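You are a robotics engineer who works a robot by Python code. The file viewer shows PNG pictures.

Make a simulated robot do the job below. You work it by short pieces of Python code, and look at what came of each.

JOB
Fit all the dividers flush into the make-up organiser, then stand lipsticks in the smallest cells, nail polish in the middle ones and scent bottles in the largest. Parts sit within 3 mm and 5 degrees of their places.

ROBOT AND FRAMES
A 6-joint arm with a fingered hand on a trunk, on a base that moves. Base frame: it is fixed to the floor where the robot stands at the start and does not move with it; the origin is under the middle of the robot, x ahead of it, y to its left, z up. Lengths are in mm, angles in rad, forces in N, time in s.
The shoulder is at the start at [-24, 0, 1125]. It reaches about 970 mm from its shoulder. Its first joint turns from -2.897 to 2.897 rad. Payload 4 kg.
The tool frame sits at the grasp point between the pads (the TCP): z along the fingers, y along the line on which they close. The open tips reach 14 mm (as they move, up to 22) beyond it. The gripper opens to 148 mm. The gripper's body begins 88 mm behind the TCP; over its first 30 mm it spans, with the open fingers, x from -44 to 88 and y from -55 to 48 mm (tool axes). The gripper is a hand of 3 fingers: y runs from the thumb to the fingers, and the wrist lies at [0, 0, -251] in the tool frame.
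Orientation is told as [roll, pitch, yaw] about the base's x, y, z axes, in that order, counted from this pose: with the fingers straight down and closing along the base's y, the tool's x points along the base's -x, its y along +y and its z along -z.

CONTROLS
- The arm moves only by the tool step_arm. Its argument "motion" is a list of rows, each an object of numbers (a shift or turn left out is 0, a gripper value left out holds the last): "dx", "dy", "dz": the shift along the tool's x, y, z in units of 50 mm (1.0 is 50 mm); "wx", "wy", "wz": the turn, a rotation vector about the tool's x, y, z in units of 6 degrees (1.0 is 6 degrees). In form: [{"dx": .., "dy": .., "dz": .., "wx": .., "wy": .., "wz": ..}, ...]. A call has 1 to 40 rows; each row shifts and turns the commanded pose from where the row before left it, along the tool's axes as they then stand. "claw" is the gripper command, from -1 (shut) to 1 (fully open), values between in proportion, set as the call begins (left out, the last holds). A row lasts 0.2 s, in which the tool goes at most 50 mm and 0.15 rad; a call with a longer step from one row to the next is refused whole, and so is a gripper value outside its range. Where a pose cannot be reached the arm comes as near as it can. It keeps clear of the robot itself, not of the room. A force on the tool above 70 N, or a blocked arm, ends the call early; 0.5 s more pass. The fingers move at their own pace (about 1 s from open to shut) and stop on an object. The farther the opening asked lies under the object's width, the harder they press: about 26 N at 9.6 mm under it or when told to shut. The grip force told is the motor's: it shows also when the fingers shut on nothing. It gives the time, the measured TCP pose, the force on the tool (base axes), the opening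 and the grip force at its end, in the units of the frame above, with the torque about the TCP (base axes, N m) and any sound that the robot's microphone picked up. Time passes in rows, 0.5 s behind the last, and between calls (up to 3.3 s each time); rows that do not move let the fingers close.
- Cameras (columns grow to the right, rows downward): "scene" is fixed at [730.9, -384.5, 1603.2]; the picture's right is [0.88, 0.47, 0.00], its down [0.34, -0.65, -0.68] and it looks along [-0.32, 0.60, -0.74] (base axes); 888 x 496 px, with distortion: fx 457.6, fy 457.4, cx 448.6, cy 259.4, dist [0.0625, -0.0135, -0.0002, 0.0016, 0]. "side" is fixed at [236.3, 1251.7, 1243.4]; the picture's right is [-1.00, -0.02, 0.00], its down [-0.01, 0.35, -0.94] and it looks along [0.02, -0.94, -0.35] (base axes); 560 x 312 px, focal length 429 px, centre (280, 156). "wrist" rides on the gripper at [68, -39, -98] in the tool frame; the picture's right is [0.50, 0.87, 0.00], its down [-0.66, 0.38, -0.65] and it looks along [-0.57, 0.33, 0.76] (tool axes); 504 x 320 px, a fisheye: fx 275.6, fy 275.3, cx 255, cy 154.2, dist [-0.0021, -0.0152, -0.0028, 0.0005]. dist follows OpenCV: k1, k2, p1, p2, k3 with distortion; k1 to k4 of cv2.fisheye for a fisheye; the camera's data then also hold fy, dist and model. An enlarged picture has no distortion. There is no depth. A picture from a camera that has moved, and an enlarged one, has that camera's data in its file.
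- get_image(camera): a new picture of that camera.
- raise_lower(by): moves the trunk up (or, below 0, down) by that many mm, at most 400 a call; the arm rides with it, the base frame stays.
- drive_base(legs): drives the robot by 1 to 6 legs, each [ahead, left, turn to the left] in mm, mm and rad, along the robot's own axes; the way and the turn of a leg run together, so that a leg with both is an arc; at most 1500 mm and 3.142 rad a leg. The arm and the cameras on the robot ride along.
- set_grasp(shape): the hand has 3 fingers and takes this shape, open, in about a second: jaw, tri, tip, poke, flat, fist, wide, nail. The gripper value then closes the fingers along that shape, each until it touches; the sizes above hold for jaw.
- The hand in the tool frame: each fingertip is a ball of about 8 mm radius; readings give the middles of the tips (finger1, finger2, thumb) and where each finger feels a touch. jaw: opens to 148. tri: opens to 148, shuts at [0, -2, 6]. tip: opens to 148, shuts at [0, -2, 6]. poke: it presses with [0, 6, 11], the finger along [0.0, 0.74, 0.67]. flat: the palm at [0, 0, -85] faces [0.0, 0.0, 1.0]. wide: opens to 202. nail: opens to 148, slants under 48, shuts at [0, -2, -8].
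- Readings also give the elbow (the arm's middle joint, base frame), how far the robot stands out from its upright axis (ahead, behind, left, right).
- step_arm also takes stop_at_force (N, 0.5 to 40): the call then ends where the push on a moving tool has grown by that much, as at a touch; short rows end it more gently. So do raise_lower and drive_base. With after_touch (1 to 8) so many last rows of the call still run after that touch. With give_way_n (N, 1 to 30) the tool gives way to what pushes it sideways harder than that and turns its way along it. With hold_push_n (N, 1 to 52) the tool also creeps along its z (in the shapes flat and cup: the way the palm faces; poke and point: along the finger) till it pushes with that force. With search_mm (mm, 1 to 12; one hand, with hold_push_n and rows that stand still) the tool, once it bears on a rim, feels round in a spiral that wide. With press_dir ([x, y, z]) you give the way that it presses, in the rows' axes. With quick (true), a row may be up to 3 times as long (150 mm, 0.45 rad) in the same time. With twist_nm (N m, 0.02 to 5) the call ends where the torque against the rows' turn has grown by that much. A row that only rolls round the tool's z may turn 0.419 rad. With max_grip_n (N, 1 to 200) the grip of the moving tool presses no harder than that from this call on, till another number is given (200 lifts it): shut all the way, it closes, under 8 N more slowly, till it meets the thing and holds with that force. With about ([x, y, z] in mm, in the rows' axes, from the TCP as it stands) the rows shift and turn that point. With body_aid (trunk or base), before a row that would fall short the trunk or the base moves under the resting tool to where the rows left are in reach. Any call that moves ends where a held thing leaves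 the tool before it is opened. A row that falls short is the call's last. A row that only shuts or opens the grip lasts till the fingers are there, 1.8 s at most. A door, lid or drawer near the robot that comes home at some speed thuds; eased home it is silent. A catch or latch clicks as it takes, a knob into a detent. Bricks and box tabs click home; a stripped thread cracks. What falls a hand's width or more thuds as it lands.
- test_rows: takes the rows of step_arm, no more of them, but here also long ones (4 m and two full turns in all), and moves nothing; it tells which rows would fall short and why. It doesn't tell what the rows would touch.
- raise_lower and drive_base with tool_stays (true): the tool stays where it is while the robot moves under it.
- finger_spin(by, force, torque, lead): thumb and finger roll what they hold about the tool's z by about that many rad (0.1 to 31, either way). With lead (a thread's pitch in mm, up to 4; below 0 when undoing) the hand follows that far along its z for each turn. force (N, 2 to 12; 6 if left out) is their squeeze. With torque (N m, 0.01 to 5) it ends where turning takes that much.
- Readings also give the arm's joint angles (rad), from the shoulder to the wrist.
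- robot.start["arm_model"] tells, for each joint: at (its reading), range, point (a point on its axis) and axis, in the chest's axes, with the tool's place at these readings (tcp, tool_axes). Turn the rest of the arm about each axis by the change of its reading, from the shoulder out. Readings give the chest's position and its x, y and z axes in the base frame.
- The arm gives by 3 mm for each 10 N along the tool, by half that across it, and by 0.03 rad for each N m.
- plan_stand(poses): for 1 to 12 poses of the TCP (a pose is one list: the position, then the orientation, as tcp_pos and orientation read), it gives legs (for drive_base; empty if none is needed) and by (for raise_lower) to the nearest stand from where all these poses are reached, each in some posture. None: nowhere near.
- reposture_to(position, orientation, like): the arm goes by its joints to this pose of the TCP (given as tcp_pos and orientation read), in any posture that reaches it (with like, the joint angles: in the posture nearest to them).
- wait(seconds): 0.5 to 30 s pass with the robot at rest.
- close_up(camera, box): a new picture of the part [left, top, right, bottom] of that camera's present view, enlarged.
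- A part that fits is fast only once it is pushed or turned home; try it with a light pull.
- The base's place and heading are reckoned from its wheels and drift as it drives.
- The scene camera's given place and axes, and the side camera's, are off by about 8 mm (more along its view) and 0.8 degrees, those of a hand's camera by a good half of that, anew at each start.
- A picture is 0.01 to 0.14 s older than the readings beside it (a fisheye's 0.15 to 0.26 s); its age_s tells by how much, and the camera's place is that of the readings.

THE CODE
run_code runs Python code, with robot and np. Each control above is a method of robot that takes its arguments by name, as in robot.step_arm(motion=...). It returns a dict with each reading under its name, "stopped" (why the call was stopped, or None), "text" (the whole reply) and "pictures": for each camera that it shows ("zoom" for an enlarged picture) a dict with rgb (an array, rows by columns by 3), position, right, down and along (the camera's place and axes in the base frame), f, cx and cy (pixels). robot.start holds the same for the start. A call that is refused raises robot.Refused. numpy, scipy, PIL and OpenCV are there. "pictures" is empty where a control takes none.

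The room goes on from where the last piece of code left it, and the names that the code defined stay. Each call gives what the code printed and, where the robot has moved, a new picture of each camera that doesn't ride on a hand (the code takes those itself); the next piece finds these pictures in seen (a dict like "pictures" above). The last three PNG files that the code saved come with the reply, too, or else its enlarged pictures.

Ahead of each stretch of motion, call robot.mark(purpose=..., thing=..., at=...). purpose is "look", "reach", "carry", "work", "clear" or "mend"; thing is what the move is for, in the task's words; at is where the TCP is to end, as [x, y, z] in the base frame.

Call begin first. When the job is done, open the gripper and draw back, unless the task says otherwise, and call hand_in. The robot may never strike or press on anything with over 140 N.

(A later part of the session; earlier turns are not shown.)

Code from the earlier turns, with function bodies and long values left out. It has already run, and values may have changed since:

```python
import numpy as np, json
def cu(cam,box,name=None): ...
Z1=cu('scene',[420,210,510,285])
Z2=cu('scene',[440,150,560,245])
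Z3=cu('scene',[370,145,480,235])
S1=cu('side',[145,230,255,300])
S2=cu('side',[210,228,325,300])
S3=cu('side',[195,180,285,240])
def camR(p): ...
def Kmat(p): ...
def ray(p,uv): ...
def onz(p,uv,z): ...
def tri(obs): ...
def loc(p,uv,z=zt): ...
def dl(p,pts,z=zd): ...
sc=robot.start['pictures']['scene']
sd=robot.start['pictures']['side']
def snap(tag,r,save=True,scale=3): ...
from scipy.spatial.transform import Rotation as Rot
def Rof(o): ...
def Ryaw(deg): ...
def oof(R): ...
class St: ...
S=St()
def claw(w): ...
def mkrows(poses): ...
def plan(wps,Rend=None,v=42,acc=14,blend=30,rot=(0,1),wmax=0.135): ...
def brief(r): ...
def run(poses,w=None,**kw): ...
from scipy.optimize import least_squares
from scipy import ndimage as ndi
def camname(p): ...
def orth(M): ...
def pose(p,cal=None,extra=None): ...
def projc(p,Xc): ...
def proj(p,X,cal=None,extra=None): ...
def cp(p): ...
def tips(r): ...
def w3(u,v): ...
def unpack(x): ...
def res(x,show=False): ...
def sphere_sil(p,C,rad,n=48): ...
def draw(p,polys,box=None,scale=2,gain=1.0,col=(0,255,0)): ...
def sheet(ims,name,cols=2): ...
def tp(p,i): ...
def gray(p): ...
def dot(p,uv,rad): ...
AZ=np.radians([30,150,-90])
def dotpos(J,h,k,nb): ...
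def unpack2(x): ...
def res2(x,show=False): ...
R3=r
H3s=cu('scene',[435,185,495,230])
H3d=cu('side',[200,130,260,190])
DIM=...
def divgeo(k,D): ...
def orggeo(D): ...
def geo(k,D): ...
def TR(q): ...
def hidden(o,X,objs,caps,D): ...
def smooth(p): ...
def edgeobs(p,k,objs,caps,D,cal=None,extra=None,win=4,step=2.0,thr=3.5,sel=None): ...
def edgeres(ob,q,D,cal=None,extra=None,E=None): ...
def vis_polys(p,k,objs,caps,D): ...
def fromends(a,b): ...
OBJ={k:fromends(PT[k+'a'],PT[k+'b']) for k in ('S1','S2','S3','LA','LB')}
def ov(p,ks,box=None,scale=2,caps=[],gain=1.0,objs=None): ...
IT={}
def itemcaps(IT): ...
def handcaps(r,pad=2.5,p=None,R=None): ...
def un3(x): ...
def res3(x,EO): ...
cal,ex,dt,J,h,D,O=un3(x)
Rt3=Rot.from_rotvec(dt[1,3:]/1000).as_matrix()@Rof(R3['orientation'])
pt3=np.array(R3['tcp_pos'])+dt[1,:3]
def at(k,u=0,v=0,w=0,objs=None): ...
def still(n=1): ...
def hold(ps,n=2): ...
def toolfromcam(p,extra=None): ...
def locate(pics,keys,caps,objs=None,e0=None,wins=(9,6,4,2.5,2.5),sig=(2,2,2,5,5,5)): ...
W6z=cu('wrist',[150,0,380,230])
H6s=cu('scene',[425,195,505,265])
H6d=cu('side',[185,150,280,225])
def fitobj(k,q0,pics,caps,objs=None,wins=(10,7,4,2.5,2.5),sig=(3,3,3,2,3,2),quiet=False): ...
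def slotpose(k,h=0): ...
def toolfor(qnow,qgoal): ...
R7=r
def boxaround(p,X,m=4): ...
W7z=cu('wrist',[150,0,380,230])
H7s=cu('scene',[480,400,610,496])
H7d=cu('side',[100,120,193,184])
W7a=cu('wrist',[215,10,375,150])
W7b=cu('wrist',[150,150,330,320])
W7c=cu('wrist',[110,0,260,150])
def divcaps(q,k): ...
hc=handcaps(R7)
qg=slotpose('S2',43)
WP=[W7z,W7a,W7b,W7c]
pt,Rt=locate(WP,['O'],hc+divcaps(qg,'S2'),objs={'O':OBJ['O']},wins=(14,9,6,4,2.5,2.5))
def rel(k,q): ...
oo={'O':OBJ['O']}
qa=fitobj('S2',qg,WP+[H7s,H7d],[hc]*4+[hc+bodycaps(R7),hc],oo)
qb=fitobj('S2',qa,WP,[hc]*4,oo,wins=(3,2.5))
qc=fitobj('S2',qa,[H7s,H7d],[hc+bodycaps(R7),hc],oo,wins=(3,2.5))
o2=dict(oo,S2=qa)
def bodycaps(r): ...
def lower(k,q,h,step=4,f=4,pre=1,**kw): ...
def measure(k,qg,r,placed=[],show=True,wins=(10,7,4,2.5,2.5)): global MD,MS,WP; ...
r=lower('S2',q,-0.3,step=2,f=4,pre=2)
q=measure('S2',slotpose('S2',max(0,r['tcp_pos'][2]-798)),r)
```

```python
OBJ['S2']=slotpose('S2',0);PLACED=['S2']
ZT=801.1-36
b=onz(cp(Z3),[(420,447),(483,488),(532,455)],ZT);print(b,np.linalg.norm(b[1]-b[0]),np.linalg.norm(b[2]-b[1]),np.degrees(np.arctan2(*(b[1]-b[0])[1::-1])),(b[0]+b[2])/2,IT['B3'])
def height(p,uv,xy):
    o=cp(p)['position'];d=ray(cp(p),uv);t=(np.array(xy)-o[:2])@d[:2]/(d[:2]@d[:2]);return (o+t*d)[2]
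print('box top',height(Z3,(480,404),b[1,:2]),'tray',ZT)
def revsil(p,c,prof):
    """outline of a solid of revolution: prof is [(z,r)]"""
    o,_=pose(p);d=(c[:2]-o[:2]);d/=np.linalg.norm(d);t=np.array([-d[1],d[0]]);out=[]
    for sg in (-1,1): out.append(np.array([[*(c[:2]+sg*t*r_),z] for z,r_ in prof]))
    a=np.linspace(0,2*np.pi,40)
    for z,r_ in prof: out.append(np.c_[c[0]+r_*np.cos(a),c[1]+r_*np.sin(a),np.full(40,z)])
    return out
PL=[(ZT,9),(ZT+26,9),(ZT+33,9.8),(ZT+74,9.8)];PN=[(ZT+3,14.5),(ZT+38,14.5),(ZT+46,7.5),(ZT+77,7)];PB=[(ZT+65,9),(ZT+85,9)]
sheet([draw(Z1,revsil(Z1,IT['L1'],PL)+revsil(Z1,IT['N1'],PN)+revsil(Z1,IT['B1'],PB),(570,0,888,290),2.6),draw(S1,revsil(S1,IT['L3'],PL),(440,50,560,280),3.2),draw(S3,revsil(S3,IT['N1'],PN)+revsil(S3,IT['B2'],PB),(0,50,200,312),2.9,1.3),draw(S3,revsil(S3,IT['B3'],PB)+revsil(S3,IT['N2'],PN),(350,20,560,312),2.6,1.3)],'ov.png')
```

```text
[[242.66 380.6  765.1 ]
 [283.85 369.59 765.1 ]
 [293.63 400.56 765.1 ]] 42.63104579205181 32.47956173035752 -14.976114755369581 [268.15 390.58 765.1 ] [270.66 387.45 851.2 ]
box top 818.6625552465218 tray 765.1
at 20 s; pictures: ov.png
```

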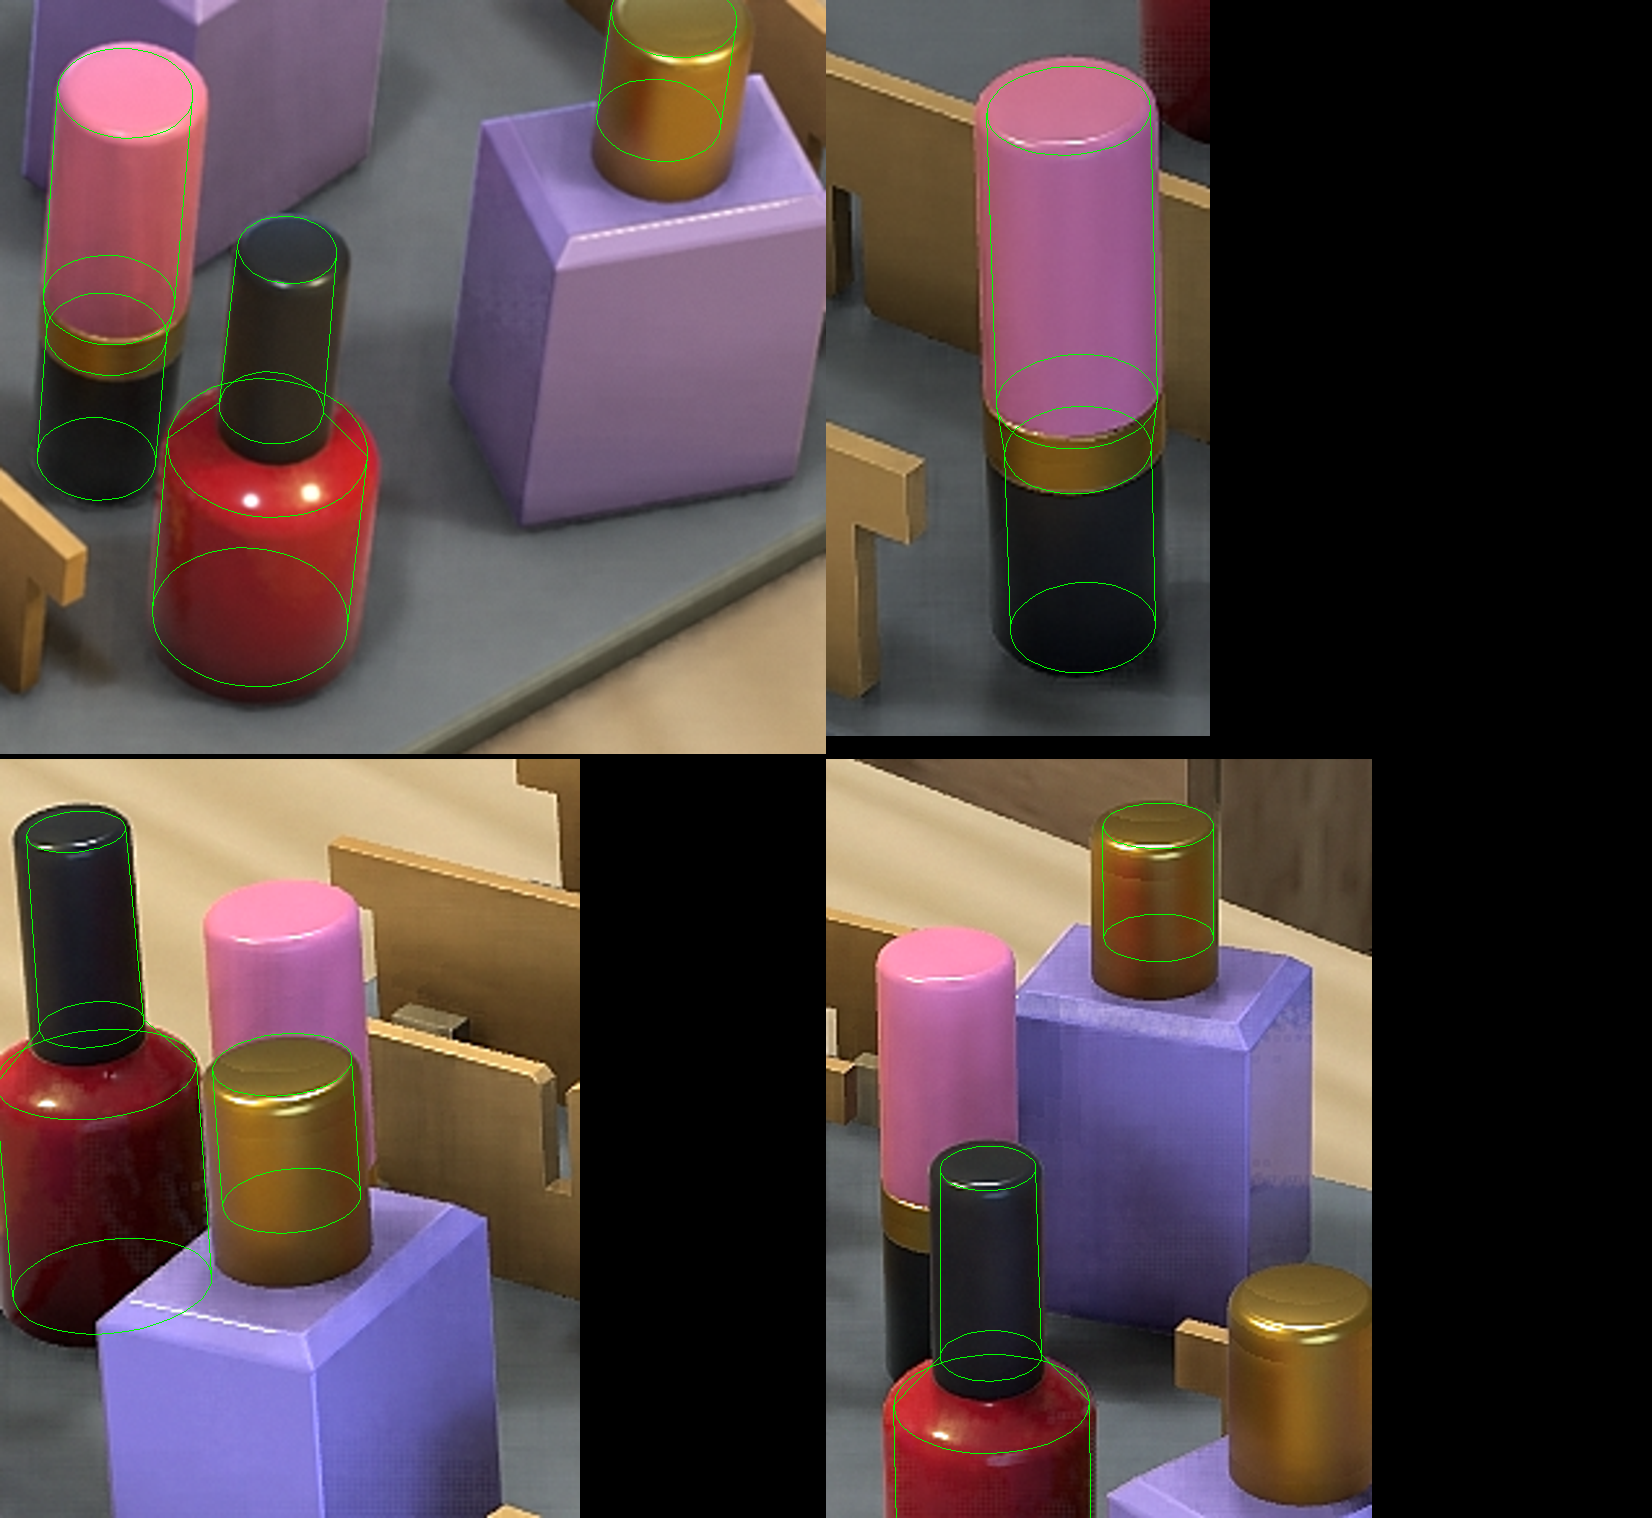

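```python
DIM.update(ba=21.5,bb=16.,b0=84.,b1=31.,bc=3.)
def botgeo(D):
    a,b,z0,z1,c=D['ba'],D['bb'],-D['b0'],-D['b1'],D['bc'];E=[];sq=[(1,1),(-1,1),(-1,-1),(1,-1)]
    for (i,j),(k,l) in zip(sq,sq[1:]+sq[:1]):
        E+=[[(i*a,j*b,z0),(i*a,j*b,z1)],[(i*a,j*b,z1),(k*a,l*b,z1)],[(i*a,j*b,z0),(k*a,l*b,z0)]]
    return np.array(E,float),np.array([[(-a,-b,z0),(a,b,z1)],[(-a+c,-b+c,z1),(a-c,b-c,z1+c)],[(-9,-9,z1),(9,9,0)]],float)
def geo(k,D): return orggeo(D) if k=='O' else botgeo(D) if k[0]=='B' else divgeo(k,D)
SEG=dict(L=[(4,42,11.),(52,72,10.7)],N=[(4,30,8.),(44,70,16.)],B=[(4,22,10.3)])   # depth under the top, radius
def search(p,uv,N,win,thr=3.5):
    T=np.c_[N[:,1],-N[:,0]];s_=np.arange(-win-1,win+1.01,.25);im=smooth(p);pr=0
    for a in (-1,0,1):
        Q=uv[:,None]+N[:,None]*s_[None,:,None]+a*T[:,None]
        pr=pr+np.stack([ndi.map_coordinates(im[...,j],[Q[...,1],Q[...,0]],order=1,mode='nearest') for j in range(3)],-1)/3
    g=ndi.gaussian_filter1d(np.linalg.norm(pr[:,4:]-pr[:,:-4],axis=2)/1.73,1.2,axis=1);s_=s_[2:-2]
    pk=np.zeros_like(g,bool);pk[:,1:-1]=(g[:,1:-1]>g[:,:-2])&(g[:,1:-1]>=g[:,2:])&(g[:,1:-1]>thr)
    sco=np.where(pk,np.sqrt(g)*np.exp(-.5*(s_/(win*.6))**2),0);j=np.clip(sco.argmax(1),1,len(s_)-2);a=np.arange(len(j))
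    den=g[a,j-1]-2*g[a,j]+g[a,j+1];off=s_[j]+.25*np.clip(.5*(g[a,j-1]-g[a,j+1])/np.where(den==0,-1,den),-1,1)
    return uv+N*off[:,None],sco.max(1)>0
def silpts(o,q,dep,rad,sg):
    c,R=TR(q);ol=(o-c)@R;D_=np.hypot(*ol[:2]);a=np.arctan2(ol[1],ol[0])+sg*np.arccos(np.clip(rad/D_,0,1))
    return c+np.c_[rad*np.cos(a),rad*np.sin(a),-dep]@R.T,R[:,2]
def cylobs(p,k,q,objs,caps,win,seg=None):
    seg=seg or SEG[k[0]];o,Rc=pose(p);dep=[];si=[];sg=[]
    for i,(a,b,rad) in enumerate(seg):
        for d in np.arange(a,b+.1,2):
            for s_ in (-1,1): dep.append(d);si.append(i);sg.append(s_)
    dep,si,sg=map(np.array,(dep,si,sg));rad=np.array([seg[i][2] for i in si]);X,ax=silpts(o,q,dep,rad,sg)
    uv=proj(p,X);T=proj(p,X+ax*.5)-uv;T/=np.linalg.norm(T,axis=1)[:,None];N=np.c_[-T[:,1],T[:,0]];H,W_=p['rgb'].shape[:2]
    ok=(uv[:,0]>win+2)&(uv[:,0]<W_-win-3)&(uv[:,1]>win+2)&(uv[:,1]<H-win-3)&((X-o)@Rc[2]>10)&~hidden(o,X,objs,caps,DIM)
    if ok.sum()<3: return None
    m,f=search(p,uv[ok],N[ok],win)
    if f.sum()<3: return None
    return dict(p=p,k=k,dep=dep[ok][f],si=si[ok][f],sg=sg[ok][f],N=N[ok][f],uv=m[f])
def cylres(ob,q,rads):
    X,_=silpts(pose(ob['p'])[0],q,ob['dep'],np.array(rads)[ob['si']],ob['sg']);return ((proj(ob['p'],X)-ob['uv'])*ob['N']).sum(1)
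def roundcaps(IT,skip):
    o=[]
    for k,v in IT.items():
        if k==skip: continue
        z=lambda h:np.array([v[0],v[1],v[2]-h])
        o+={'L':[(z(6),z(70),12.5)],'N':[(z(5),z(30),9.5),(z(48),z(66),17.5)],'B':[(z(6),z(24),12)]}[k[0]]
    return o
TRAY={k:OBJ[k] for k in ('S1','S3','S4','LA','LB')};TRAY['S2']=O['S2']
ZP=[Z1,Z2,Z3,S1,S2,S3]
BQ={k:np.r_[IT[k],0,0,0] for k in IT if k[0]=='B'}
for k in BQ:
    best=[]
    for a in range(-90,90,2):
        q_=np.r_[IT[k],a,0,0];n_=0
        for p in (Z2,Z3,S2,S3):
            ob=edgeobs(p,k,{k:q_},[],DIM,win=3,step=4,thr=6)
            if ob is not None: n_+=len(ob['ii'])
        best.append((n_,a))
    best.sort(reverse=True);BQ[k][3]=best[0][1];print(k,best[:4])
def allobj(skip=None): return {k:v for k,v in {**TRAY,**BQ}.items() if k!=skip}
ik=list(IT);bd=['ba','bb','b0','b1']
for win in (5,4,3,2.5):
    CO=[cylobs(p,k,np.r_[IT[k],0,0,0],allobj(k),roundcaps(IT,k)+(handcaps(R3) if p['cam']=='wrist' else []),win) for k in ik for p in ZP];CO=[c_ for c_ in CO if c_]
    BO=[edgeobs(p,k,allobj(),roundcaps(IT,k),DIM,win=win) for k in BQ for p in ZP];BO=[c_ for c_ in BO if c_ and len(c_['ii'])]
    def un4(y):
        P_={k:np.r_[y[2*i:2*i+2],IT[k][2],0,0,0] for i,k in enumerate(ik)}
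        for i,k in enumerate(BQ): P_[k][3]=y[30+i]
        return P_,dict(L=y[35:37],N=y[37:39],B=y[39:40]),dict(DIM,**dict(zip(bd,y[40:])))
    y0=np.r_[np.concatenate([IT[k][:2] for k in ik]),[BQ[k][3] for k in BQ],[s_[2] for t in 'LNB' for s_ in SEG[t]],[DIM[k] for k in bd]]
    def f4(y):
        P_,rd,D=un4(y);return np.concatenate([cylres(ob,P_[ob['k']],rd[ob['k'][0]]) for ob in CO]+[edgeres(ob,P_[ob['k']],D) for ob in BO]+[(y-y0)/2])/max(.6,win/4)
    s4=least_squares(f4,y0,loss='cauchy',max_nfev=10);P_,rd,D=un4(s4.x);DIM.update(D)
    for k in ik: IT[k]=P_[k][:3]
    for k in BQ: BQ[k]=P_[k]
    for t in 'LNB': SEG[t]=[(a,b,float(r_)) for (a,b,_),r_ in zip(SEG[t],rd[t])]
print(SEG,[DIM[k] for k in bd],np.median(np.abs(s4.fun))*.625)
sdv=np.sqrt(np.diag(np.linalg.inv(s4.jac.T@s4.jac)))
for i,k in enumerate(ik): print(k,P_[k][:4],sdv[2*i:2*i+2])
def ovi(p,box,scale,gain=1.2,ks=None):
    pl=[q for k in BQ if k in (ks or IT) for q in vis_polys(p,k,allobj(),roundcaps(IT,k),DIM)]
    for k in (ks or IT):
        for a,b,rad in SEG[k[0]]:
            pl+=[silpts(pose(p)[0],np.r_[IT[k],0,0,0],np.array([a,b]),np.array([rad,rad]),np.array([s_,s_]))[0] for s_ in (-1,1)]
    return draw(p,pl,box,scale,gain)
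sheet([ovi(Z2,(0,0,720,498),1.5),ovi(Z3,(180,0,888,498),1.5)],'ov.png',1)
```

```text
B1 [(60, 44), (57, 46), (55, 42), (48, 48)]
B2 [(160, 70), (159, 72), (156, 68), (141, 74)]
B3 [(188, -16), (183, -18), (175, -20), (157, -14)]
B4 [(157, 42), (152, 40), (150, 44), (145, 46)]
B5 [(143, 58), (141, 56), (138, 54), (119, 60)]
{'L': [(4, 42, 11.00866841566185), (52, 72, 10.610545933712348)], 'N': [(4, 30, 8.178422575349018), (44, 70, 15.621305867536183)], 'B': [(4, 22, 10.282787108511021)]} [np.float64(21.91824175300097), np.float64(16.520244874577514), np.float64(83.32869897376519), np.float64(30.851100166588722)] 0.3124610384342564
L1 [425.36 426.94 842.3    0.  ] [0.18 0.48]
L2 [529.2  511.87 842.3    0.  ] [0.2 0.6]
L3 [305.73 614.66 842.3    0.  ] [0.04 0.2 ]
L4 [303.38 416.7  842.3    0.  ] [0.06 0.14]
L5 [159.8  611.18 842.3    0.  ] [0.08 0.16]
N1 [459.21 407.71 843.4    0.  ] [0.23 0.69]
N2 [292.14 491.72 843.4    0.  ] [0.05 0.14]
N3 [178.28 422.7  843.4    0.  ] [0.71 1.02]
N4 [140.43 479.06 843.4    0.  ] [0.71 1.02]
N5 [107.27 439.89 843.4    0.  ] [0.79 1.03]
B1 [493.38 468.2  851.2   41.4 ] [0.03 0.06]
B2 [411.61 493.44 851.2   69.61] [0.03 0.06]
B3 [271.18 386.88 851.2  -18.05] [0.04 0.05]
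B4 [244.91 543.36 851.2   43.4 ] [0.03 0.06]
B5 [188.54 576.67 851.2   55.43] [0.03 0.06]
at 20 s; pictures: ov.png
```

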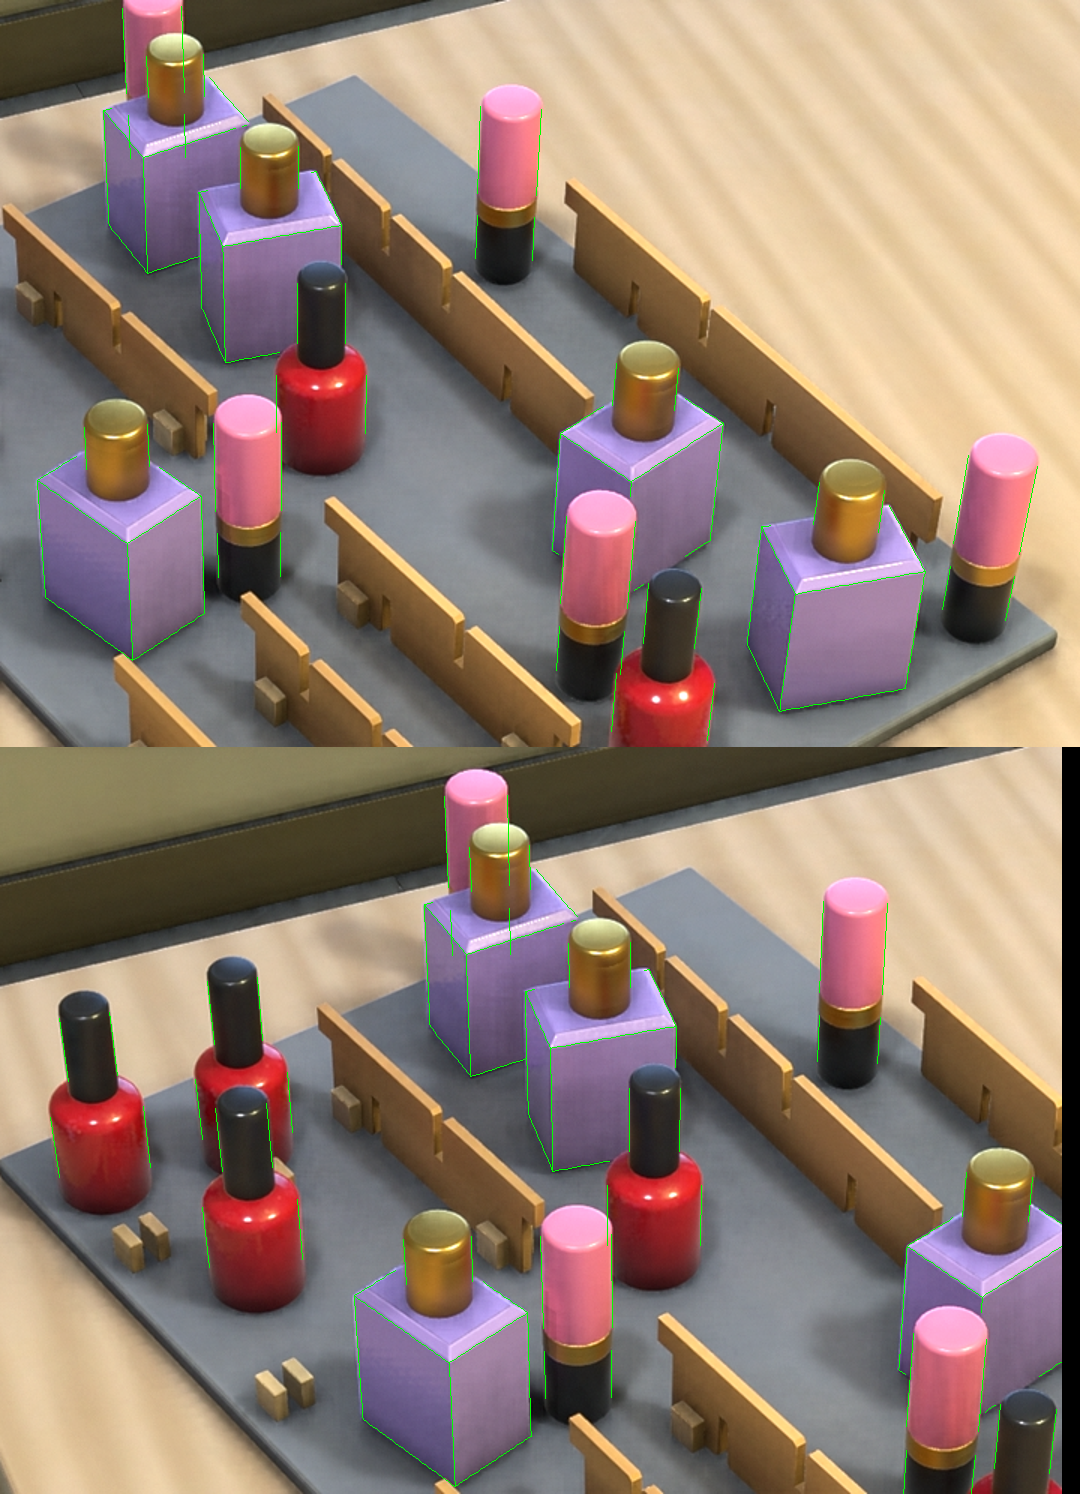

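```python
IT['N1']=np.array([459.5,404.6,843.4])
def sdf(k,q,X):
    c,R=TR(q);Y=(X-c)@R
    if k[0] in 'LNB' and k[1].isdigit():
        cyl={'L':[(0,77,11)],'N':[(0,33,8.2),(33,39,12.5),(39,78,15.7)],'B':[(0,28,10.3)]}[k[0]];d=np.full(len(X),1e9)
        for a,b,rad in cyl:
            e=np.c_[np.hypot(Y[:,0],Y[:,1])-rad,np.abs(Y[:,2]+(a+b)/2)-(b-a)/2];d=np.minimum(d,np.linalg.norm(np.maximum(e,0),axis=1)+np.minimum(e.max(1),0))
        if k[0]!='B': return d
    else: d=np.full(len(X),1e9)
    B=geo(k,DIM)[1];B=B[:2] if k[0]=='B' else B
    e=np.abs(Y[:,None]-B.mean(1))-(B[:,1]-B[:,0])/2
    return np.minimum(d,(np.linalg.norm(np.maximum(e,0),axis=2)+np.minimum(e.max(2),0)).min(1))
def handballs(p,R,w):
    rr=w/2+8;fk=dict(fingertips=[[rr*np.cos(a),rr*np.sin(a),5.5] for a in AZ],tcp_pos=p,orientation=oof(R));X=[];rad=[];nm=[]
    for i,(A,B,r_) in enumerate(handcaps(fk,0)):
        for t in np.linspace(0,1,9): X.append(A+(B-A)*t);rad.append(r_ if i%3 else 9.5);nm.append('f1 f2 th'.split()[i//3]+'.%d'%(i%3))
    return np.array(X),np.array(rad),nm
WORLD={k:OBJ[k] for k in OBJ};WORLD.update({k:(BQ[k] if k in BQ else np.r_[IT[k],0,0,0]) for k in IT})
def clear(p,R,w,skip=(),n=3,world=None):
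    X,rad,nm=handballs(p,R,w);o=[]
    for k,q in (world or WORLD).items():
        if k in skip or np.linalg.norm(q[:2]-p[:2])>230: continue
        d=sdf(k,q,X)-rad;o.append((round(float(d.min()),1),k,nm[d.argmin()]))
    return sorted(o)[:n]
def clearpath(p,R,w,skip=(),up=70,n=3):
    o={}
    for dz in np.arange(0,up,5):
        for d,k,nm in clear(p+[0,0,dz],R,w,skip,6):
            if k not in o or d<o[k][0]: o[k]=(d,k,nm,int(dz))
    return sorted(o.values())[:n]
for yaw_add,vs in ((0,3.3),(180,-3.3)):
  for u in (-5,0,4,8,36,40,44):
    print(yaw_add,u,clearpath(at('LB',u,vs,-2),Ryaw(OBJ['LB'][3]+yaw_add),22,['LB']))
```

```text
0 -5 [(-11.3, 'B4', 'th.1', 0), (12.5, 'L3', 'f1.0', 0), (32.1, 'LA', 'f2.1', 0)]
0 0 [(-9.9, 'B4', 'th.1', 0), (10.0, 'L3', 'f1.0', 0), (29.7, 'N2', 'th.2', 0)]
0 4 [(-6.0, 'B4', 'th.1', 0), (7.5, 'L3', 'f1.1', 0), (26.2, 'N2', 'th.2', 0)]
0 8 [(-2.0, 'B4', 'th.1', 0), (4.8, 'L3', 'f1.1', 0), (22.8, 'N2', 'th.2', 0)]
0 36 [(-9.1, 'L3', 'f1.2', 0), (4.9, 'N2', 'th.2', 0), (26.0, 'B4', 'th.1', 0)]
0 40 [(-8.9, 'L3', 'f1.2', 0), (4.0, 'N2', 'th.2', 0), (30.0, 'B4', 'th.1', 0)]
0 44 [(-7.5, 'L3', 'f1.2', 0), (3.7, 'N2', 'th.2', 0), (32.0, 'LA', 'f1.1', 0)]
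180 -5 [(-20.5, 'L3', 'th.1', 0), (-6.4, 'B4', 'f2.1', 0), (15.5, 'B5', 'f2.2', 0)]
180 0 [(-15.6, 'L3', 'th.1', 0), (-9.0, 'B4', 'f2.1', 0), (19.7, 'B5', 'f2.2', 0)]
180 4 [(-11.6, 'L3', 'th.1', 0), (-10.4, 'B4', 'f2.1', 0), (22.3, 'N2', 'f1.2', 0)]
180 8 [(-9.8, 'B4', 'f2.1', 0), (-8.1, 'L3', 'th.2', 0), (22.4, 'N2', 'f1.1', 0)]
180 36 [(-2.6, 'B4', 'f2.1', 0), (19.6, 'L3', 'th.2', 0), (24.7, 'LA', 'th.1', 0)]
180 40 [(-1.4, 'B4', 'f2.1', 0), (23.6, 'L3', 'th.2', 0), (24.7, 'LA', 'th.1', 0)]
180 44 [(0.2, 'B4', 'f2.1', 0), (24.8, 'LA', 'th.1', 0), (27.5, 'L3', 'th.2', 0)]
at 20 s; pictures: none, as the robot has not moved
```

```python
for w_ in (18,):
  for dz in (-2,1):
    for u in (10,12,14,16,18,20,24,28,-35,-40,-45,70,-80):
        print(w_,dz,u,clearpath(at('LB',u,3.3,dz),Ryaw(OBJ['LB'][3]),w_,['LB'],n=2))
for k,us_ in (('S3',(-11,-5,0,20,30)),('S4',(-11,0,20,30,35)),('S1',(-11,0,30)),('LA',(-20,-5,0,5))):
    for ya,vs in ((0,3.3),(180,-3.3)):
        for u in us_: print(k,ya,u,clearpath(at(k,u,vs,-1),Ryaw(OBJ[k][3]+ya),20,[k,'LB'],n=2))
```

```text
18 -2 10 [(0.0, 'B4', 'th.1', 0), (3.5, 'L3', 'f1.1', 0)]
18 -2 12 [(2.0, 'B4', 'th.1', 0), (2.5, 'L3', 'f1.1', 0)]
18 -2 14 [(1.5, 'L3', 'f1.1', 0), (4.0, 'B4', 'th.1', 0)]
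18 -2 16 [(0.5, 'L3', 'f1.1', 0), (6.0, 'B4', 'th.1', 0)]
18 -2 18 [(-0.5, 'L3', 'f1.1', 0), (8.0, 'B4', 'th.1', 0)]
18 -2 20 [(-1.8, 'L3', 'f1.2', 0), (10.0, 'B4', 'th.1', 0)]
18 -2 24 [(-4.4, 'L3', 'f1.2', 0), (11.7, 'N2', 'th.2', 0)]
18 -2 28 [(-6.5, 'L3', 'f1.2', 0), (9.4, 'N2', 'th.2', 0)]
18 -2 -35 [(-11.1, 'B4', 'th.1', 0), (-3.2, 'L3', 'f2.2', 0)]
18 -2 -40 [(-6.3, 'B4', 'th.1', 0), (-6.1, 'L3', 'f2.2', 0)]
18 -2 -45 [(-8.1, 'L3', 'f2.2', 0), (-1.8, 'B4', 'th.1', 0)]
18 -2 70 [(13.4, 'B2', 'f2.1', 0), (13.8, 'L3', 'f1.2', 0)]
18 -2 -80 [(-13.0, 'B5', 'th.2', 0), (11.2, 'L3', 'f2.2', 0)]
18 1 10 [(0.3, 'B4', 'th.1', 0), (3.5, 'L3', 'f1.1', 0)]
18 1 12 [(2.3, 'B4', 'th.1', 0), (2.5, 'L3', 'f1.1', 0)]
18 1 14 [(1.5, 'L3', 'f1.1', 0), (4.2, 'B4', 'th.1', 0)]
18 1 16 [(0.5, 'L3', 'f1.1', 0), (6.2, 'B4', 'th.1', 0)]
18 1 18 [(-0.5, 'L3', 'f1.1', 0), (8.2, 'B4', 'th.1', 0)]
18 1 20 [(-1.5, 'L3', 'f1.1', 0), (10.2, 'B4', 'th.1', 0)]
18 1 24 [(-4.2, 'L3', 'f1.2', 0), (11.7, 'N2', 'th.2', 0)]
18 1 28 [(-6.5, 'L3', 'f1.2', 0), (9.4, 'N2', 'th.2', 0)]
18 1 -35 [(-10.4, 'B4', 'th.1', 0), (-3.0, 'L3', 'f2.2', 0)]
18 1 -40 [(-6.1, 'L3', 'f2.2', 0), (-5.7, 'B4', 'th.1', 0)]
18 1 -45 [(-8.1, 'L3', 'f2.2', 0), (-1.2, 'B4', 'th.1', 0)]
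18 1 70 [(13.8, 'L3', 'f1.2', 0), (14.0, 'B2', 'f2.1', 0)]
18 1 -80 [(-13.0, 'B5', 'th.2', 0), (11.2, 'L3', 'f2.2', 0)]
S3 0 -11 [(-10.3, 'L1', 'f2.2', 0), (15.2, 'N1', 'f2.2', 0)]
S3 0 -5 [(-6.7, 'L1', 'f2.2', 0), (9.3, 'N1', 'f2.2', 0)]
S3 0 0 [(-3.9, 'L1', 'f2.1', 0), (4.5, 'N1', 'f2.2', 0)]
S3 0 20 [(-12.6, 'N1', 'f2.2', 0), (7.7, 'L1', 'f2.0', 0)]
S3 0 30 [(-11.1, 'N1', 'f2.2', 0), (8.9, 'L1', 'f1.0', 0)]
S3 180 -11 [(1.4, 'L4', 'f2.2', 0), (14.7, 'L1', 'th.2', 0)]
S3 180 -5 [(7.4, 'L4', 'f2.2', 0), (8.8, 'L1', 'th.2', 0)]
S3 180 0 [(3.9, 'L1', 'th.2', 0), (12.3, 'L4', 'f2.2', 0)]
S3 180 20 [(-15.7, 'L1', 'th.1', 0), (21.6, 'N1', 'th.1', 0)]
S3 180 30 [(-18.1, 'L1', 'th.1', 0), (12.1, 'N1', 'th.1', 0)]
S4 0 -11 [(1.3, 'B4', 'f2.1', 0), (8.3, 'B5', 'f1.1', 0)]
S4 0 0 [(6.4, 'B4', 'f2.1', 0), (7.2, 'B5', 'f1.1', 0)]
S4 0 20 [(-1.9, 'N2', 'f2.2', 0), (11.4, 'N3', 'th.2', 0)]
S4 0 30 [(-9.4, 'N2', 'f2.2', 0), (9.4, 'B4', 'f1.1', 0)]
S4 0 35 [(-11.1, 'N2', 'f2.2', 0), (7.7, 'B4', 'f1.1', 0)]
S4 180 -11 [(-5.8, 'N4', 'f2.2', 0), (0.3, 'B4', 'th.1', 0)]
S4 180 0 [(-4.0, 'N4', 'f2.2', 0), (-2.7, 'B4', 'th.1', 0)]
S4 180 20 [(-8.0, 'B4', 'th.1', 0), (11.1, 'N4', 'f2.2', 0)]
S4 180 30 [(-2.2, 'B4', 'th.1', 0), (20.0, 'B3', 'f1.2', 0)]
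S4 180 35 [(2.2, 'B4', 'th.1', 0), (18.5, 'B3', 'f1.1', 0)]
S1 0 -11 [(29.8, 'B3', 'f1.2', 0), (43.0, 'L4', 'f1.2', 0)]
S1 0 0 [(39.8, 'B3', 'f1.2', 0), (51.1, 'L4', 'f1.2', 0)]
S1 0 30 [(65.3, 'S3', 'f1.1', 0), (68.5, 'B3', 'f1.2', 0)]
S1 180 -11 [(51.3, 'S3', 'th.2', 0), (52.0, 'B3', 'f2.1', 0)]
S1 180 0 [(51.3, 'S3', 'th.2', 0), (59.3, 'B3', 'f2.2', 0)]
S1 180 30 [(51.3, 'S3', 'th.2', 0), (69.0, 'N1', 'th.2', 0)]
LA 0 -20 [(33.5, 'B2', 'th.2', 0), (48.2, 'L3', 'f1.2', 0)]
LA 0 -5 [(20.9, 'B2', 'th.2', 0), (59.2, 'L3', 'f1.2', 0)]
LA 0 0 [(17.3, 'B2', 'th.2', 0), (63.1, 'L3', 'f1.2', 0)]
LA 0 5 [(14.0, 'B2', 'th.2', 0), (67.2, 'L3', 'f1.2', 0)]
LA 180 -20 [(21.6, 'B2', 'f1.1', 0), (25.9, 'L3', 'f2.2', 0)]
LA 180 -5 [(19.3, 'B2', 'f1.1', 0), (40.8, 'L3', 'f2.2', 0)]
LA 180 0 [(18.5, 'B2', 'f1.1', 0), (45.8, 'L3', 'f2.2', 0)]
LA 180 5 [(17.8, 'B2', 'f1.1', 0), (50.8, 'L3', 'f2.2', 0)]
at 20 s; pictures: none, as the robot has not moved
```

```python
def ovh(p,pt,Rt,w,box,scale):
    X,rad,nm=handballs(pt,Rt,w);return draw(p,[sphere_sil(p,c,r_) for c,r_ in list(zip(X,rad))[::2]],box,scale,1.2)
p6,R6_=toolfromcam(W6z)
sheet([ovh(H6d,p6,R6_,4,(150,0,400,210),3),ovh(H6s,p6,R6_,4,(230,0,620,300),2),ovh(H3d,pt3,Rt3,30,(130,0,430,280),2.4),ovh(H3s,pt3,Rt3,30,(90,0,680,450),1.3)],'ov.png')
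```

```text
at 20 s; pictures: ov.png
```

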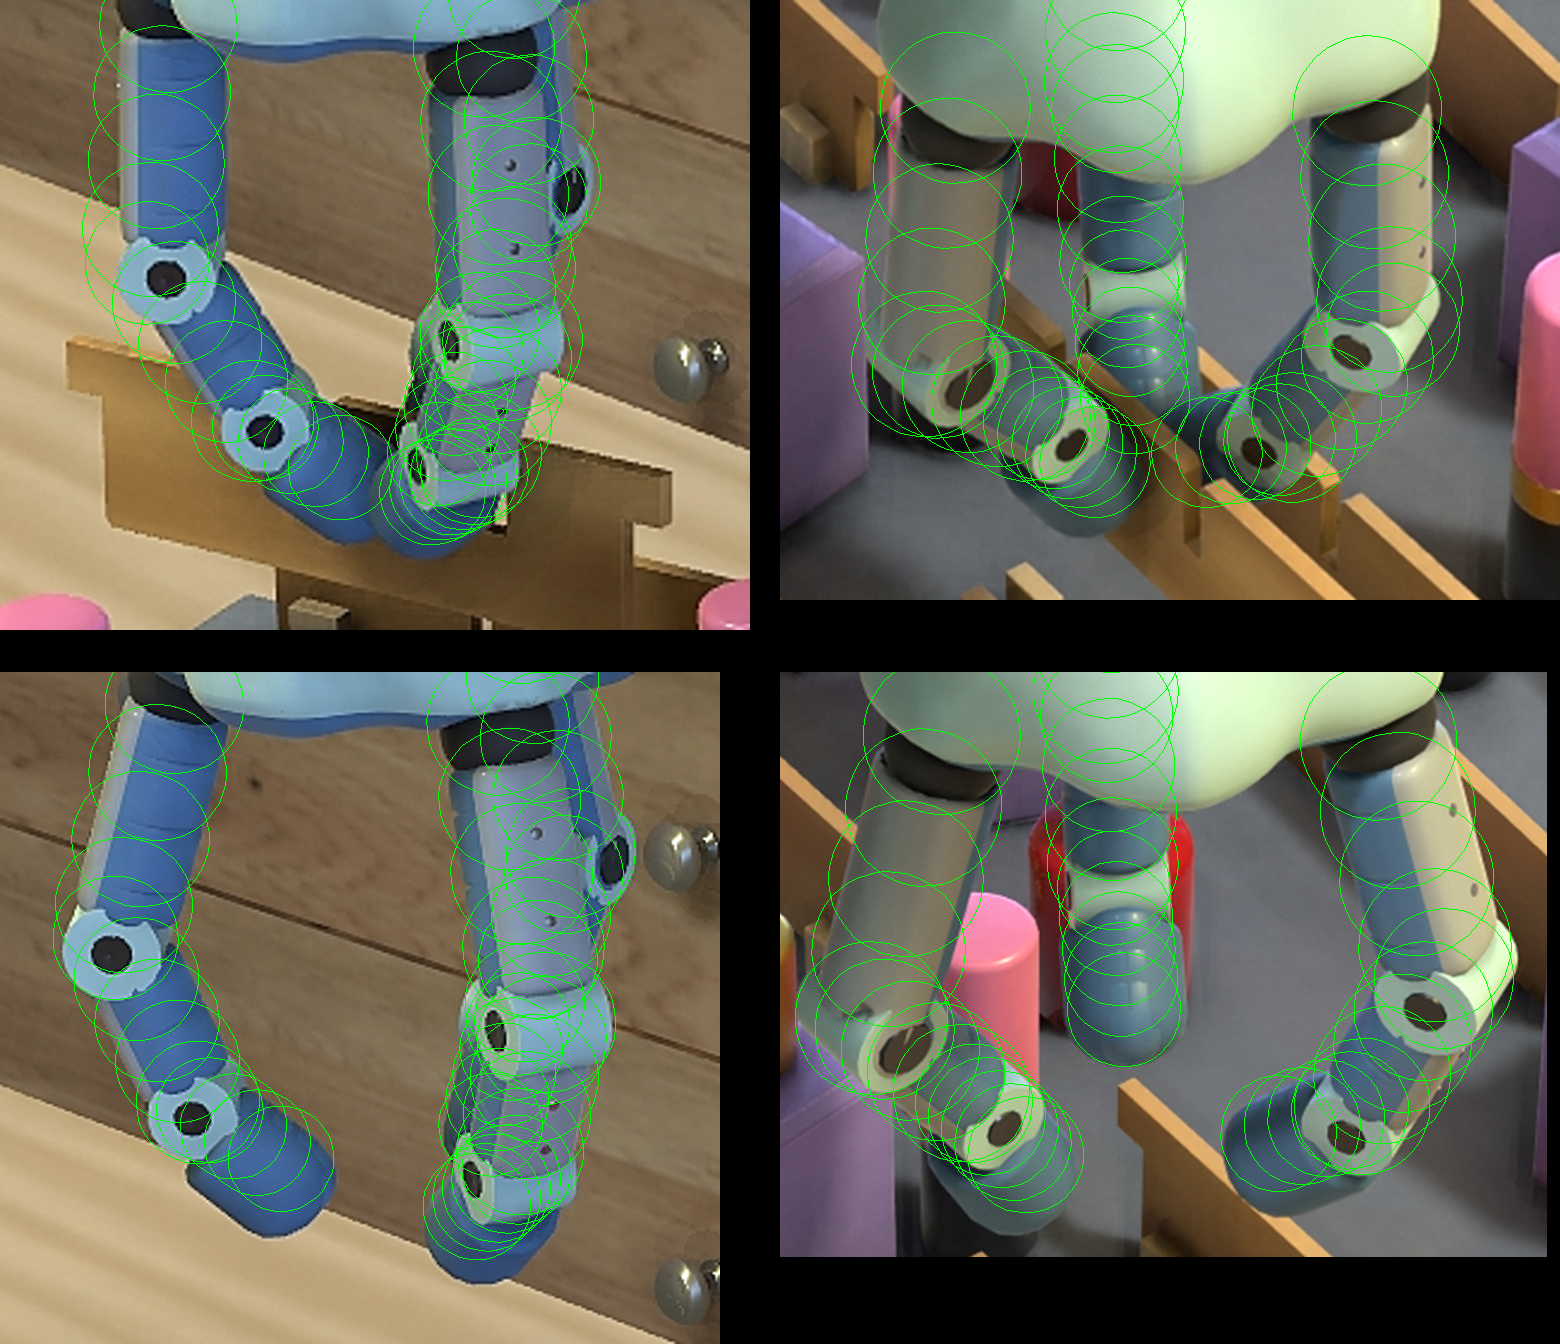

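```python
def fjoints(k,rr):
    er=np.array([np.cos(AZ[k]),np.sin(AZ[k]),0]);ez=np.array([0,0,1.]);R_=[8,23,82]
    m=er*np.interp(rr,R_,[40,52.5,66.6])+ez*np.interp(rr,R_,[-35.5,-38.7,-45.6])
    d=er*np.interp(rr,R_,[20,33.2,79] if k==2 else [24,39.5,78])+ez*np.interp(rr,R_,[-9,-11,-14] if k==2 else [-5,-7.2,-13.7])
    return er*(rr+1)+ez*7.6,d,m,er*39+ez*-88
def handballs(p,R,w):
    X=[];rad=[];nm=[]
    for k in range(3):
        P_=fjoints(k,w/2+8)
        for i,(ra,rb) in enumerate([(9.3,10),(9.5,9.8),(10.7,10.7)]):
            for t in np.linspace(0,1,8): X.append(P_[i]+(P_[i+1]-P_[i])*t);rad.append(ra+(rb-ra)*t);nm.append('f1 f2 th'.split()[k]+'.%d'%i)
        X.append(P_[2]);rad.append(12);nm.append('f1 f2 th'.split()[k]+'.m')
    X+=[[0,0,-125],[72,-42,-112]];rad+=[48,22];nm+=['body','cam']
    return p+np.array(X)@R.T,np.array(rad),nm
def handcaps(r,pad=2.0):
    p=np.array(r['tcp_pos']);R=Rof(r['orientation']);o=[]
    if 'tool' in r: p,R=r['tool']
    for k,t in enumerate(np.array(r['fingertips'])):
        P_=[p+R@v for v in fjoints(k,np.hypot(*t[:2]))]
        o+=[(P_[0],P_[1],10+pad),(P_[1],P_[2],10.5+pad),(P_[2],P_[3],12+pad)]
    return o
def grip(q,u,ya=0,lean=0,depth=6.5):
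    """tool pose that pinches a divider at u, ball centres depth under its top; lean > 0 tips the hand toward +u"""
    c,R=TR(q);Rl=Rot.from_euler('y',np.radians(lean)).as_matrix()@Ryaw(ya)
    return c+R@(np.array([u,0,-depth])-Rl@[0,-2.8,8]),R@Rl
def mind(p,R,w,world,skip,dzs=(0,)):
    X,rad,nm=handballs(p,R,w);X=np.concatenate([X+[0,0,z] for z in dzs]);rad=np.tile(rad,len(dzs));nm=nm*len(dzs);o=[]
    for k,q in world.items():
        if k in skip or np.linalg.norm(q[:2]-p[:2])>210: continue
        d=sdf(k,q,X)-rad;o.append((round(float(d.min()),1),k,nm[d.argmin()]))
    return sorted(o)
WORLD['S2']=OBJ['S2']
def scan(k,gone,placed,us_,yas=(0,180),leans=(-20,-10,0,10,20),hrel=0):
    o=[];W2_={j:slotpose(j) for j in placed};W2_['O']=OBJ['O']
    for ya in yas:
        for u in us_:
            for ln in leans:
                a=mind(*grip(OBJ[k],u,ya,ln),20,WORLD,gone+[k],(0,8,16,24,32,45))[0];b=mind(*grip(slotpose(k,hrel),u,ya,ln),14,W2_,[])[0];o.append((min(a[0],b[0]+2),ya,u,ln,a,b))
    o.sort(reverse=True)
    for ya in yas:
        for q in [q for q in o if q[1]==ya][:5]+[q for q in o if q[1]==ya and q[3]==0][:2]: print(k,q)
scan('LB',[],['S2'],[-8,-4,0,4,8,11,20],(0,))
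scan('S3',['LB'],['S2','LB'],range(-20,50,3),hrel=3)
scan('S4',['LB','S3'],['S2','LB','S3'],range(-20,50,3),(0,),hrel=3)
```

```text
LB (2.1, 0, 11, 0, (2.6, 'B4', 'th.1'), (0.1, 'O', 'th.0'))
LB (2.0, 0, 8, 10, (2.0, 'L3', 'f1.m'), (0.0, 'O', 'th.0'))
LB (1.9, 0, 20, -10, (1.9, 'L3', 'f1.0'), (0.0, 'O', 'th.0'))
LB (1.4, 0, 20, -20, (1.4, 'B4', 'th.1'), (-0.4, 'O', 'th.0'))
LB (1.0, 0, 4, 20, (1.0, 'L3', 'f1.1'), (-0.4, 'O', 'th.0'))
LB (2.1, 0, 11, 0, (2.6, 'B4', 'th.1'), (0.1, 'O', 'th.0'))
LB (-0.4, 0, 8, 0, (-0.4, 'B4', 'th.1'), (0.1, 'O', 'th.0'))
S3 (3.4, 0, 22, -20, (3.4, 'L1', 'f2.1'), (5.7, 'LB', 'f1.1'))
S3 (2.2, 0, 25, -20, (2.2, 'N1', 'f2.m'), (7.9, 'LB', 'f1.1'))
S3 (1.4, 0, 13, -10, (1.4, 'L1', 'f2.m'), (3.6, 'LB', 'f1.0'))
S3 (1.0, 0, 19, -20, (1.0, 'L1', 'f2.1'), (3.6, 'LB', 'f1.1'))
S3 (0.1, 0, 28, -20, (0.1, 'N1', 'f2.m'), (7.2, 'O', 'f2.0'))
S3 (-0.2, 0, 4, 0, (-0.2, 'L1', 'f2.0'), (1.4, 'LB', 'f1.0'))
S3 (-0.7, 0, 7, 0, (-0.7, 'N1', 'f2.m'), (3.5, 'LB', 'f1.0'))
S3 (1.4, 180, 10, -10, (1.4, 'L1', 'th.1'), (0.9, 'LB', 'f2.0'))
S3 (1.3, 180, 13, -20, (2.7, 'L1', 'th.0'), (-0.7, 'LB', 'f2.1'))
S3 (1.3, 180, 1, 0, (3.0, 'L1', 'th.m'), (-0.7, 'LB', 'f2.0'))
S3 (0.5, 180, 7, -10, (4.3, 'L1', 'th.1'), (-1.5, 'LB', 'f2.0'))
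S3 (0.30000000000000004, 180, -5, 10, (1.1, 'L1', 'th.m'), (-1.7, 'LB', 'f2.0'))
S3 (1.3, 180, 1, 0, (3.0, 'L1', 'th.m'), (-0.7, 'LB', 'f2.0'))
S3 (0.1, 180, 4, 0, (0.1, 'L1', 'th.m'), (1.4, 'LB', 'f2.0'))
S4 (8.6, 0, 19, -10, (8.6, 'N2', 'f2.m'), (9.0, 'LB', 'f1.1'))
S4 (8.4, 0, 16, -10, (8.4, 'B5', 'f1.m'), (6.4, 'LB', 'f1.0'))
S4 (7.6, 0, 28, -20, (7.6, 'B5', 'f1.m'), (7.2, 'O', 'f2.0'))
S4 (7.5, 0, 10, 0, (8.7, 'N2', 'f2.m'), (5.5, 'LB', 'f1.0'))
S4 (7.5, 0, 4, 10, (7.5, 'N2', 'f2.m'), (5.6, 'LB', 'f1.0'))
S4 (7.5, 0, 10, 0, (8.7, 'N2', 'f2.m'), (5.5, 'LB', 'f1.0'))
S4 (5.9, 0, 13, 0, (5.9, 'N2', 'f2.m'), (7.8, 'LB', 'f1.0'))
at 20 s; pictures: none, as the robot has not moved
```

```python
def grip(q,u,ya=0,lean=0,depth=6.5):
    c,R=TR(q);Rl=Rot.from_euler('y',np.radians(lean)).as_matrix()@Ryaw(ya)
    return c+R@(np.array([u,0,-depth])-Rl@[0,-3.5,8]),R@Rl
for u in (11,12,13): print(u,mind(*grip(OBJ['LB'],u),20,WORLD,['LB'],(0,8,16,24,32,45))[:3])
g,Rg=grip(OBJ['LB'],12);print(g)
hv=g+[1,-1.5,72]
ps=hold(plan([S.p+[0,0,100],[hv[0]+25,hv[1]-35,905],hv],Rg,rot=(.07,.9),blend=55),2)
ps=still(2)+ps
print(len(ps),robot.test_rows(motion=mkrows(ps))['text'])
robot.mark(purpose='clear',thing='short divider with both notches up',at=(S.p+[0,0,40]).tolist())
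r=run(still(1),w=20)
robot.mark(purpose='reach',thing='long divider with three notches up',at=g.tolist())
r=run(ps[2:]);R8=r
WP=[cu('wrist',b) for b in ([215,10,375,150],[150,150,330,320],[110,0,260,150],[330,0,480,150])]
W8=snap('8',r)
```

```text
11 [(2.7, 'B4', 'th.1'), (3.8, 'L3', 'f1.0'), (21.6, 'N2', 'th.m')]
12 [(3.4, 'L3', 'f1.0'), (3.7, 'B4', 'th.1'), (20.9, 'N2', 'th.m')]
13 [(2.9, 'L3', 'f1.0'), (4.7, 'B4', 'th.1'), (20.1, 'N2', 'th.m')]
[302.12 571.92 802.6 ]
27 every row is in reach
fingertips at the last pose, as now bent (base frame): [[301.0, 578.0, 871.0], [309.0, 573.0, 870.0], [298.0, 564.0, 869.0]]
t 21.0 tcp [733.7, -49.2, 797.9] ori [-0.053, 0.001, 0.853] F [1.0, 0.5, -0.7] M [-0.01, -0.02, 0.02] w 19.5 gf 0.0 stop None
    mean force: [-0.22, -0.1, 0.12] | fingertips: [[15.6, 8.5, 6.8], [-15.5, 9.2, 6.7], [0.1, -18.0, 6.4]] | joint angles: [0.042, 0.813, 0.0, 1.607, -0.056, 0.548, -2.419] | joints allow a turn about the tool's z of: [5.411, -0.524] | chest position: [146.2, -14.9, 1129.3]
    cmd [737.05 -47.35 799.45] read-cmd [-3.35 -1.85 -1.55] dori [ 0.95 -2.92 -3.16]
t 26.1 tcp [302.8, 569.0, 876.2] ori [-0.002, 0.007, -0.53] F [-0.9, 0.6, 0.1] M [0.02, 0.0, 0.01] w 19.6 gf 0.0 stop None
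    mean force: [0.0, 0.23, -0.21] | fingertips: [[15.6, 8.5, 6.8], [-15.8, 9.0, 6.0], [0.1, -18.0, 6.4]] | joint angles: [-1.36, 0.871, 0.0, 1.403, -0.164, 0.846, 0.424] | joints allow a turn about the tool's z of: [2.443, -3.316] | chest position: [146.2, -15.0, 1129.3]
    cmd [303.12 570.42 874.6 ] read-cmd [-0.32 -1.42  1.6 ] dori [-2.    7.   -1.59]
at 26 s; pictures: scene, side, w_8.png
```

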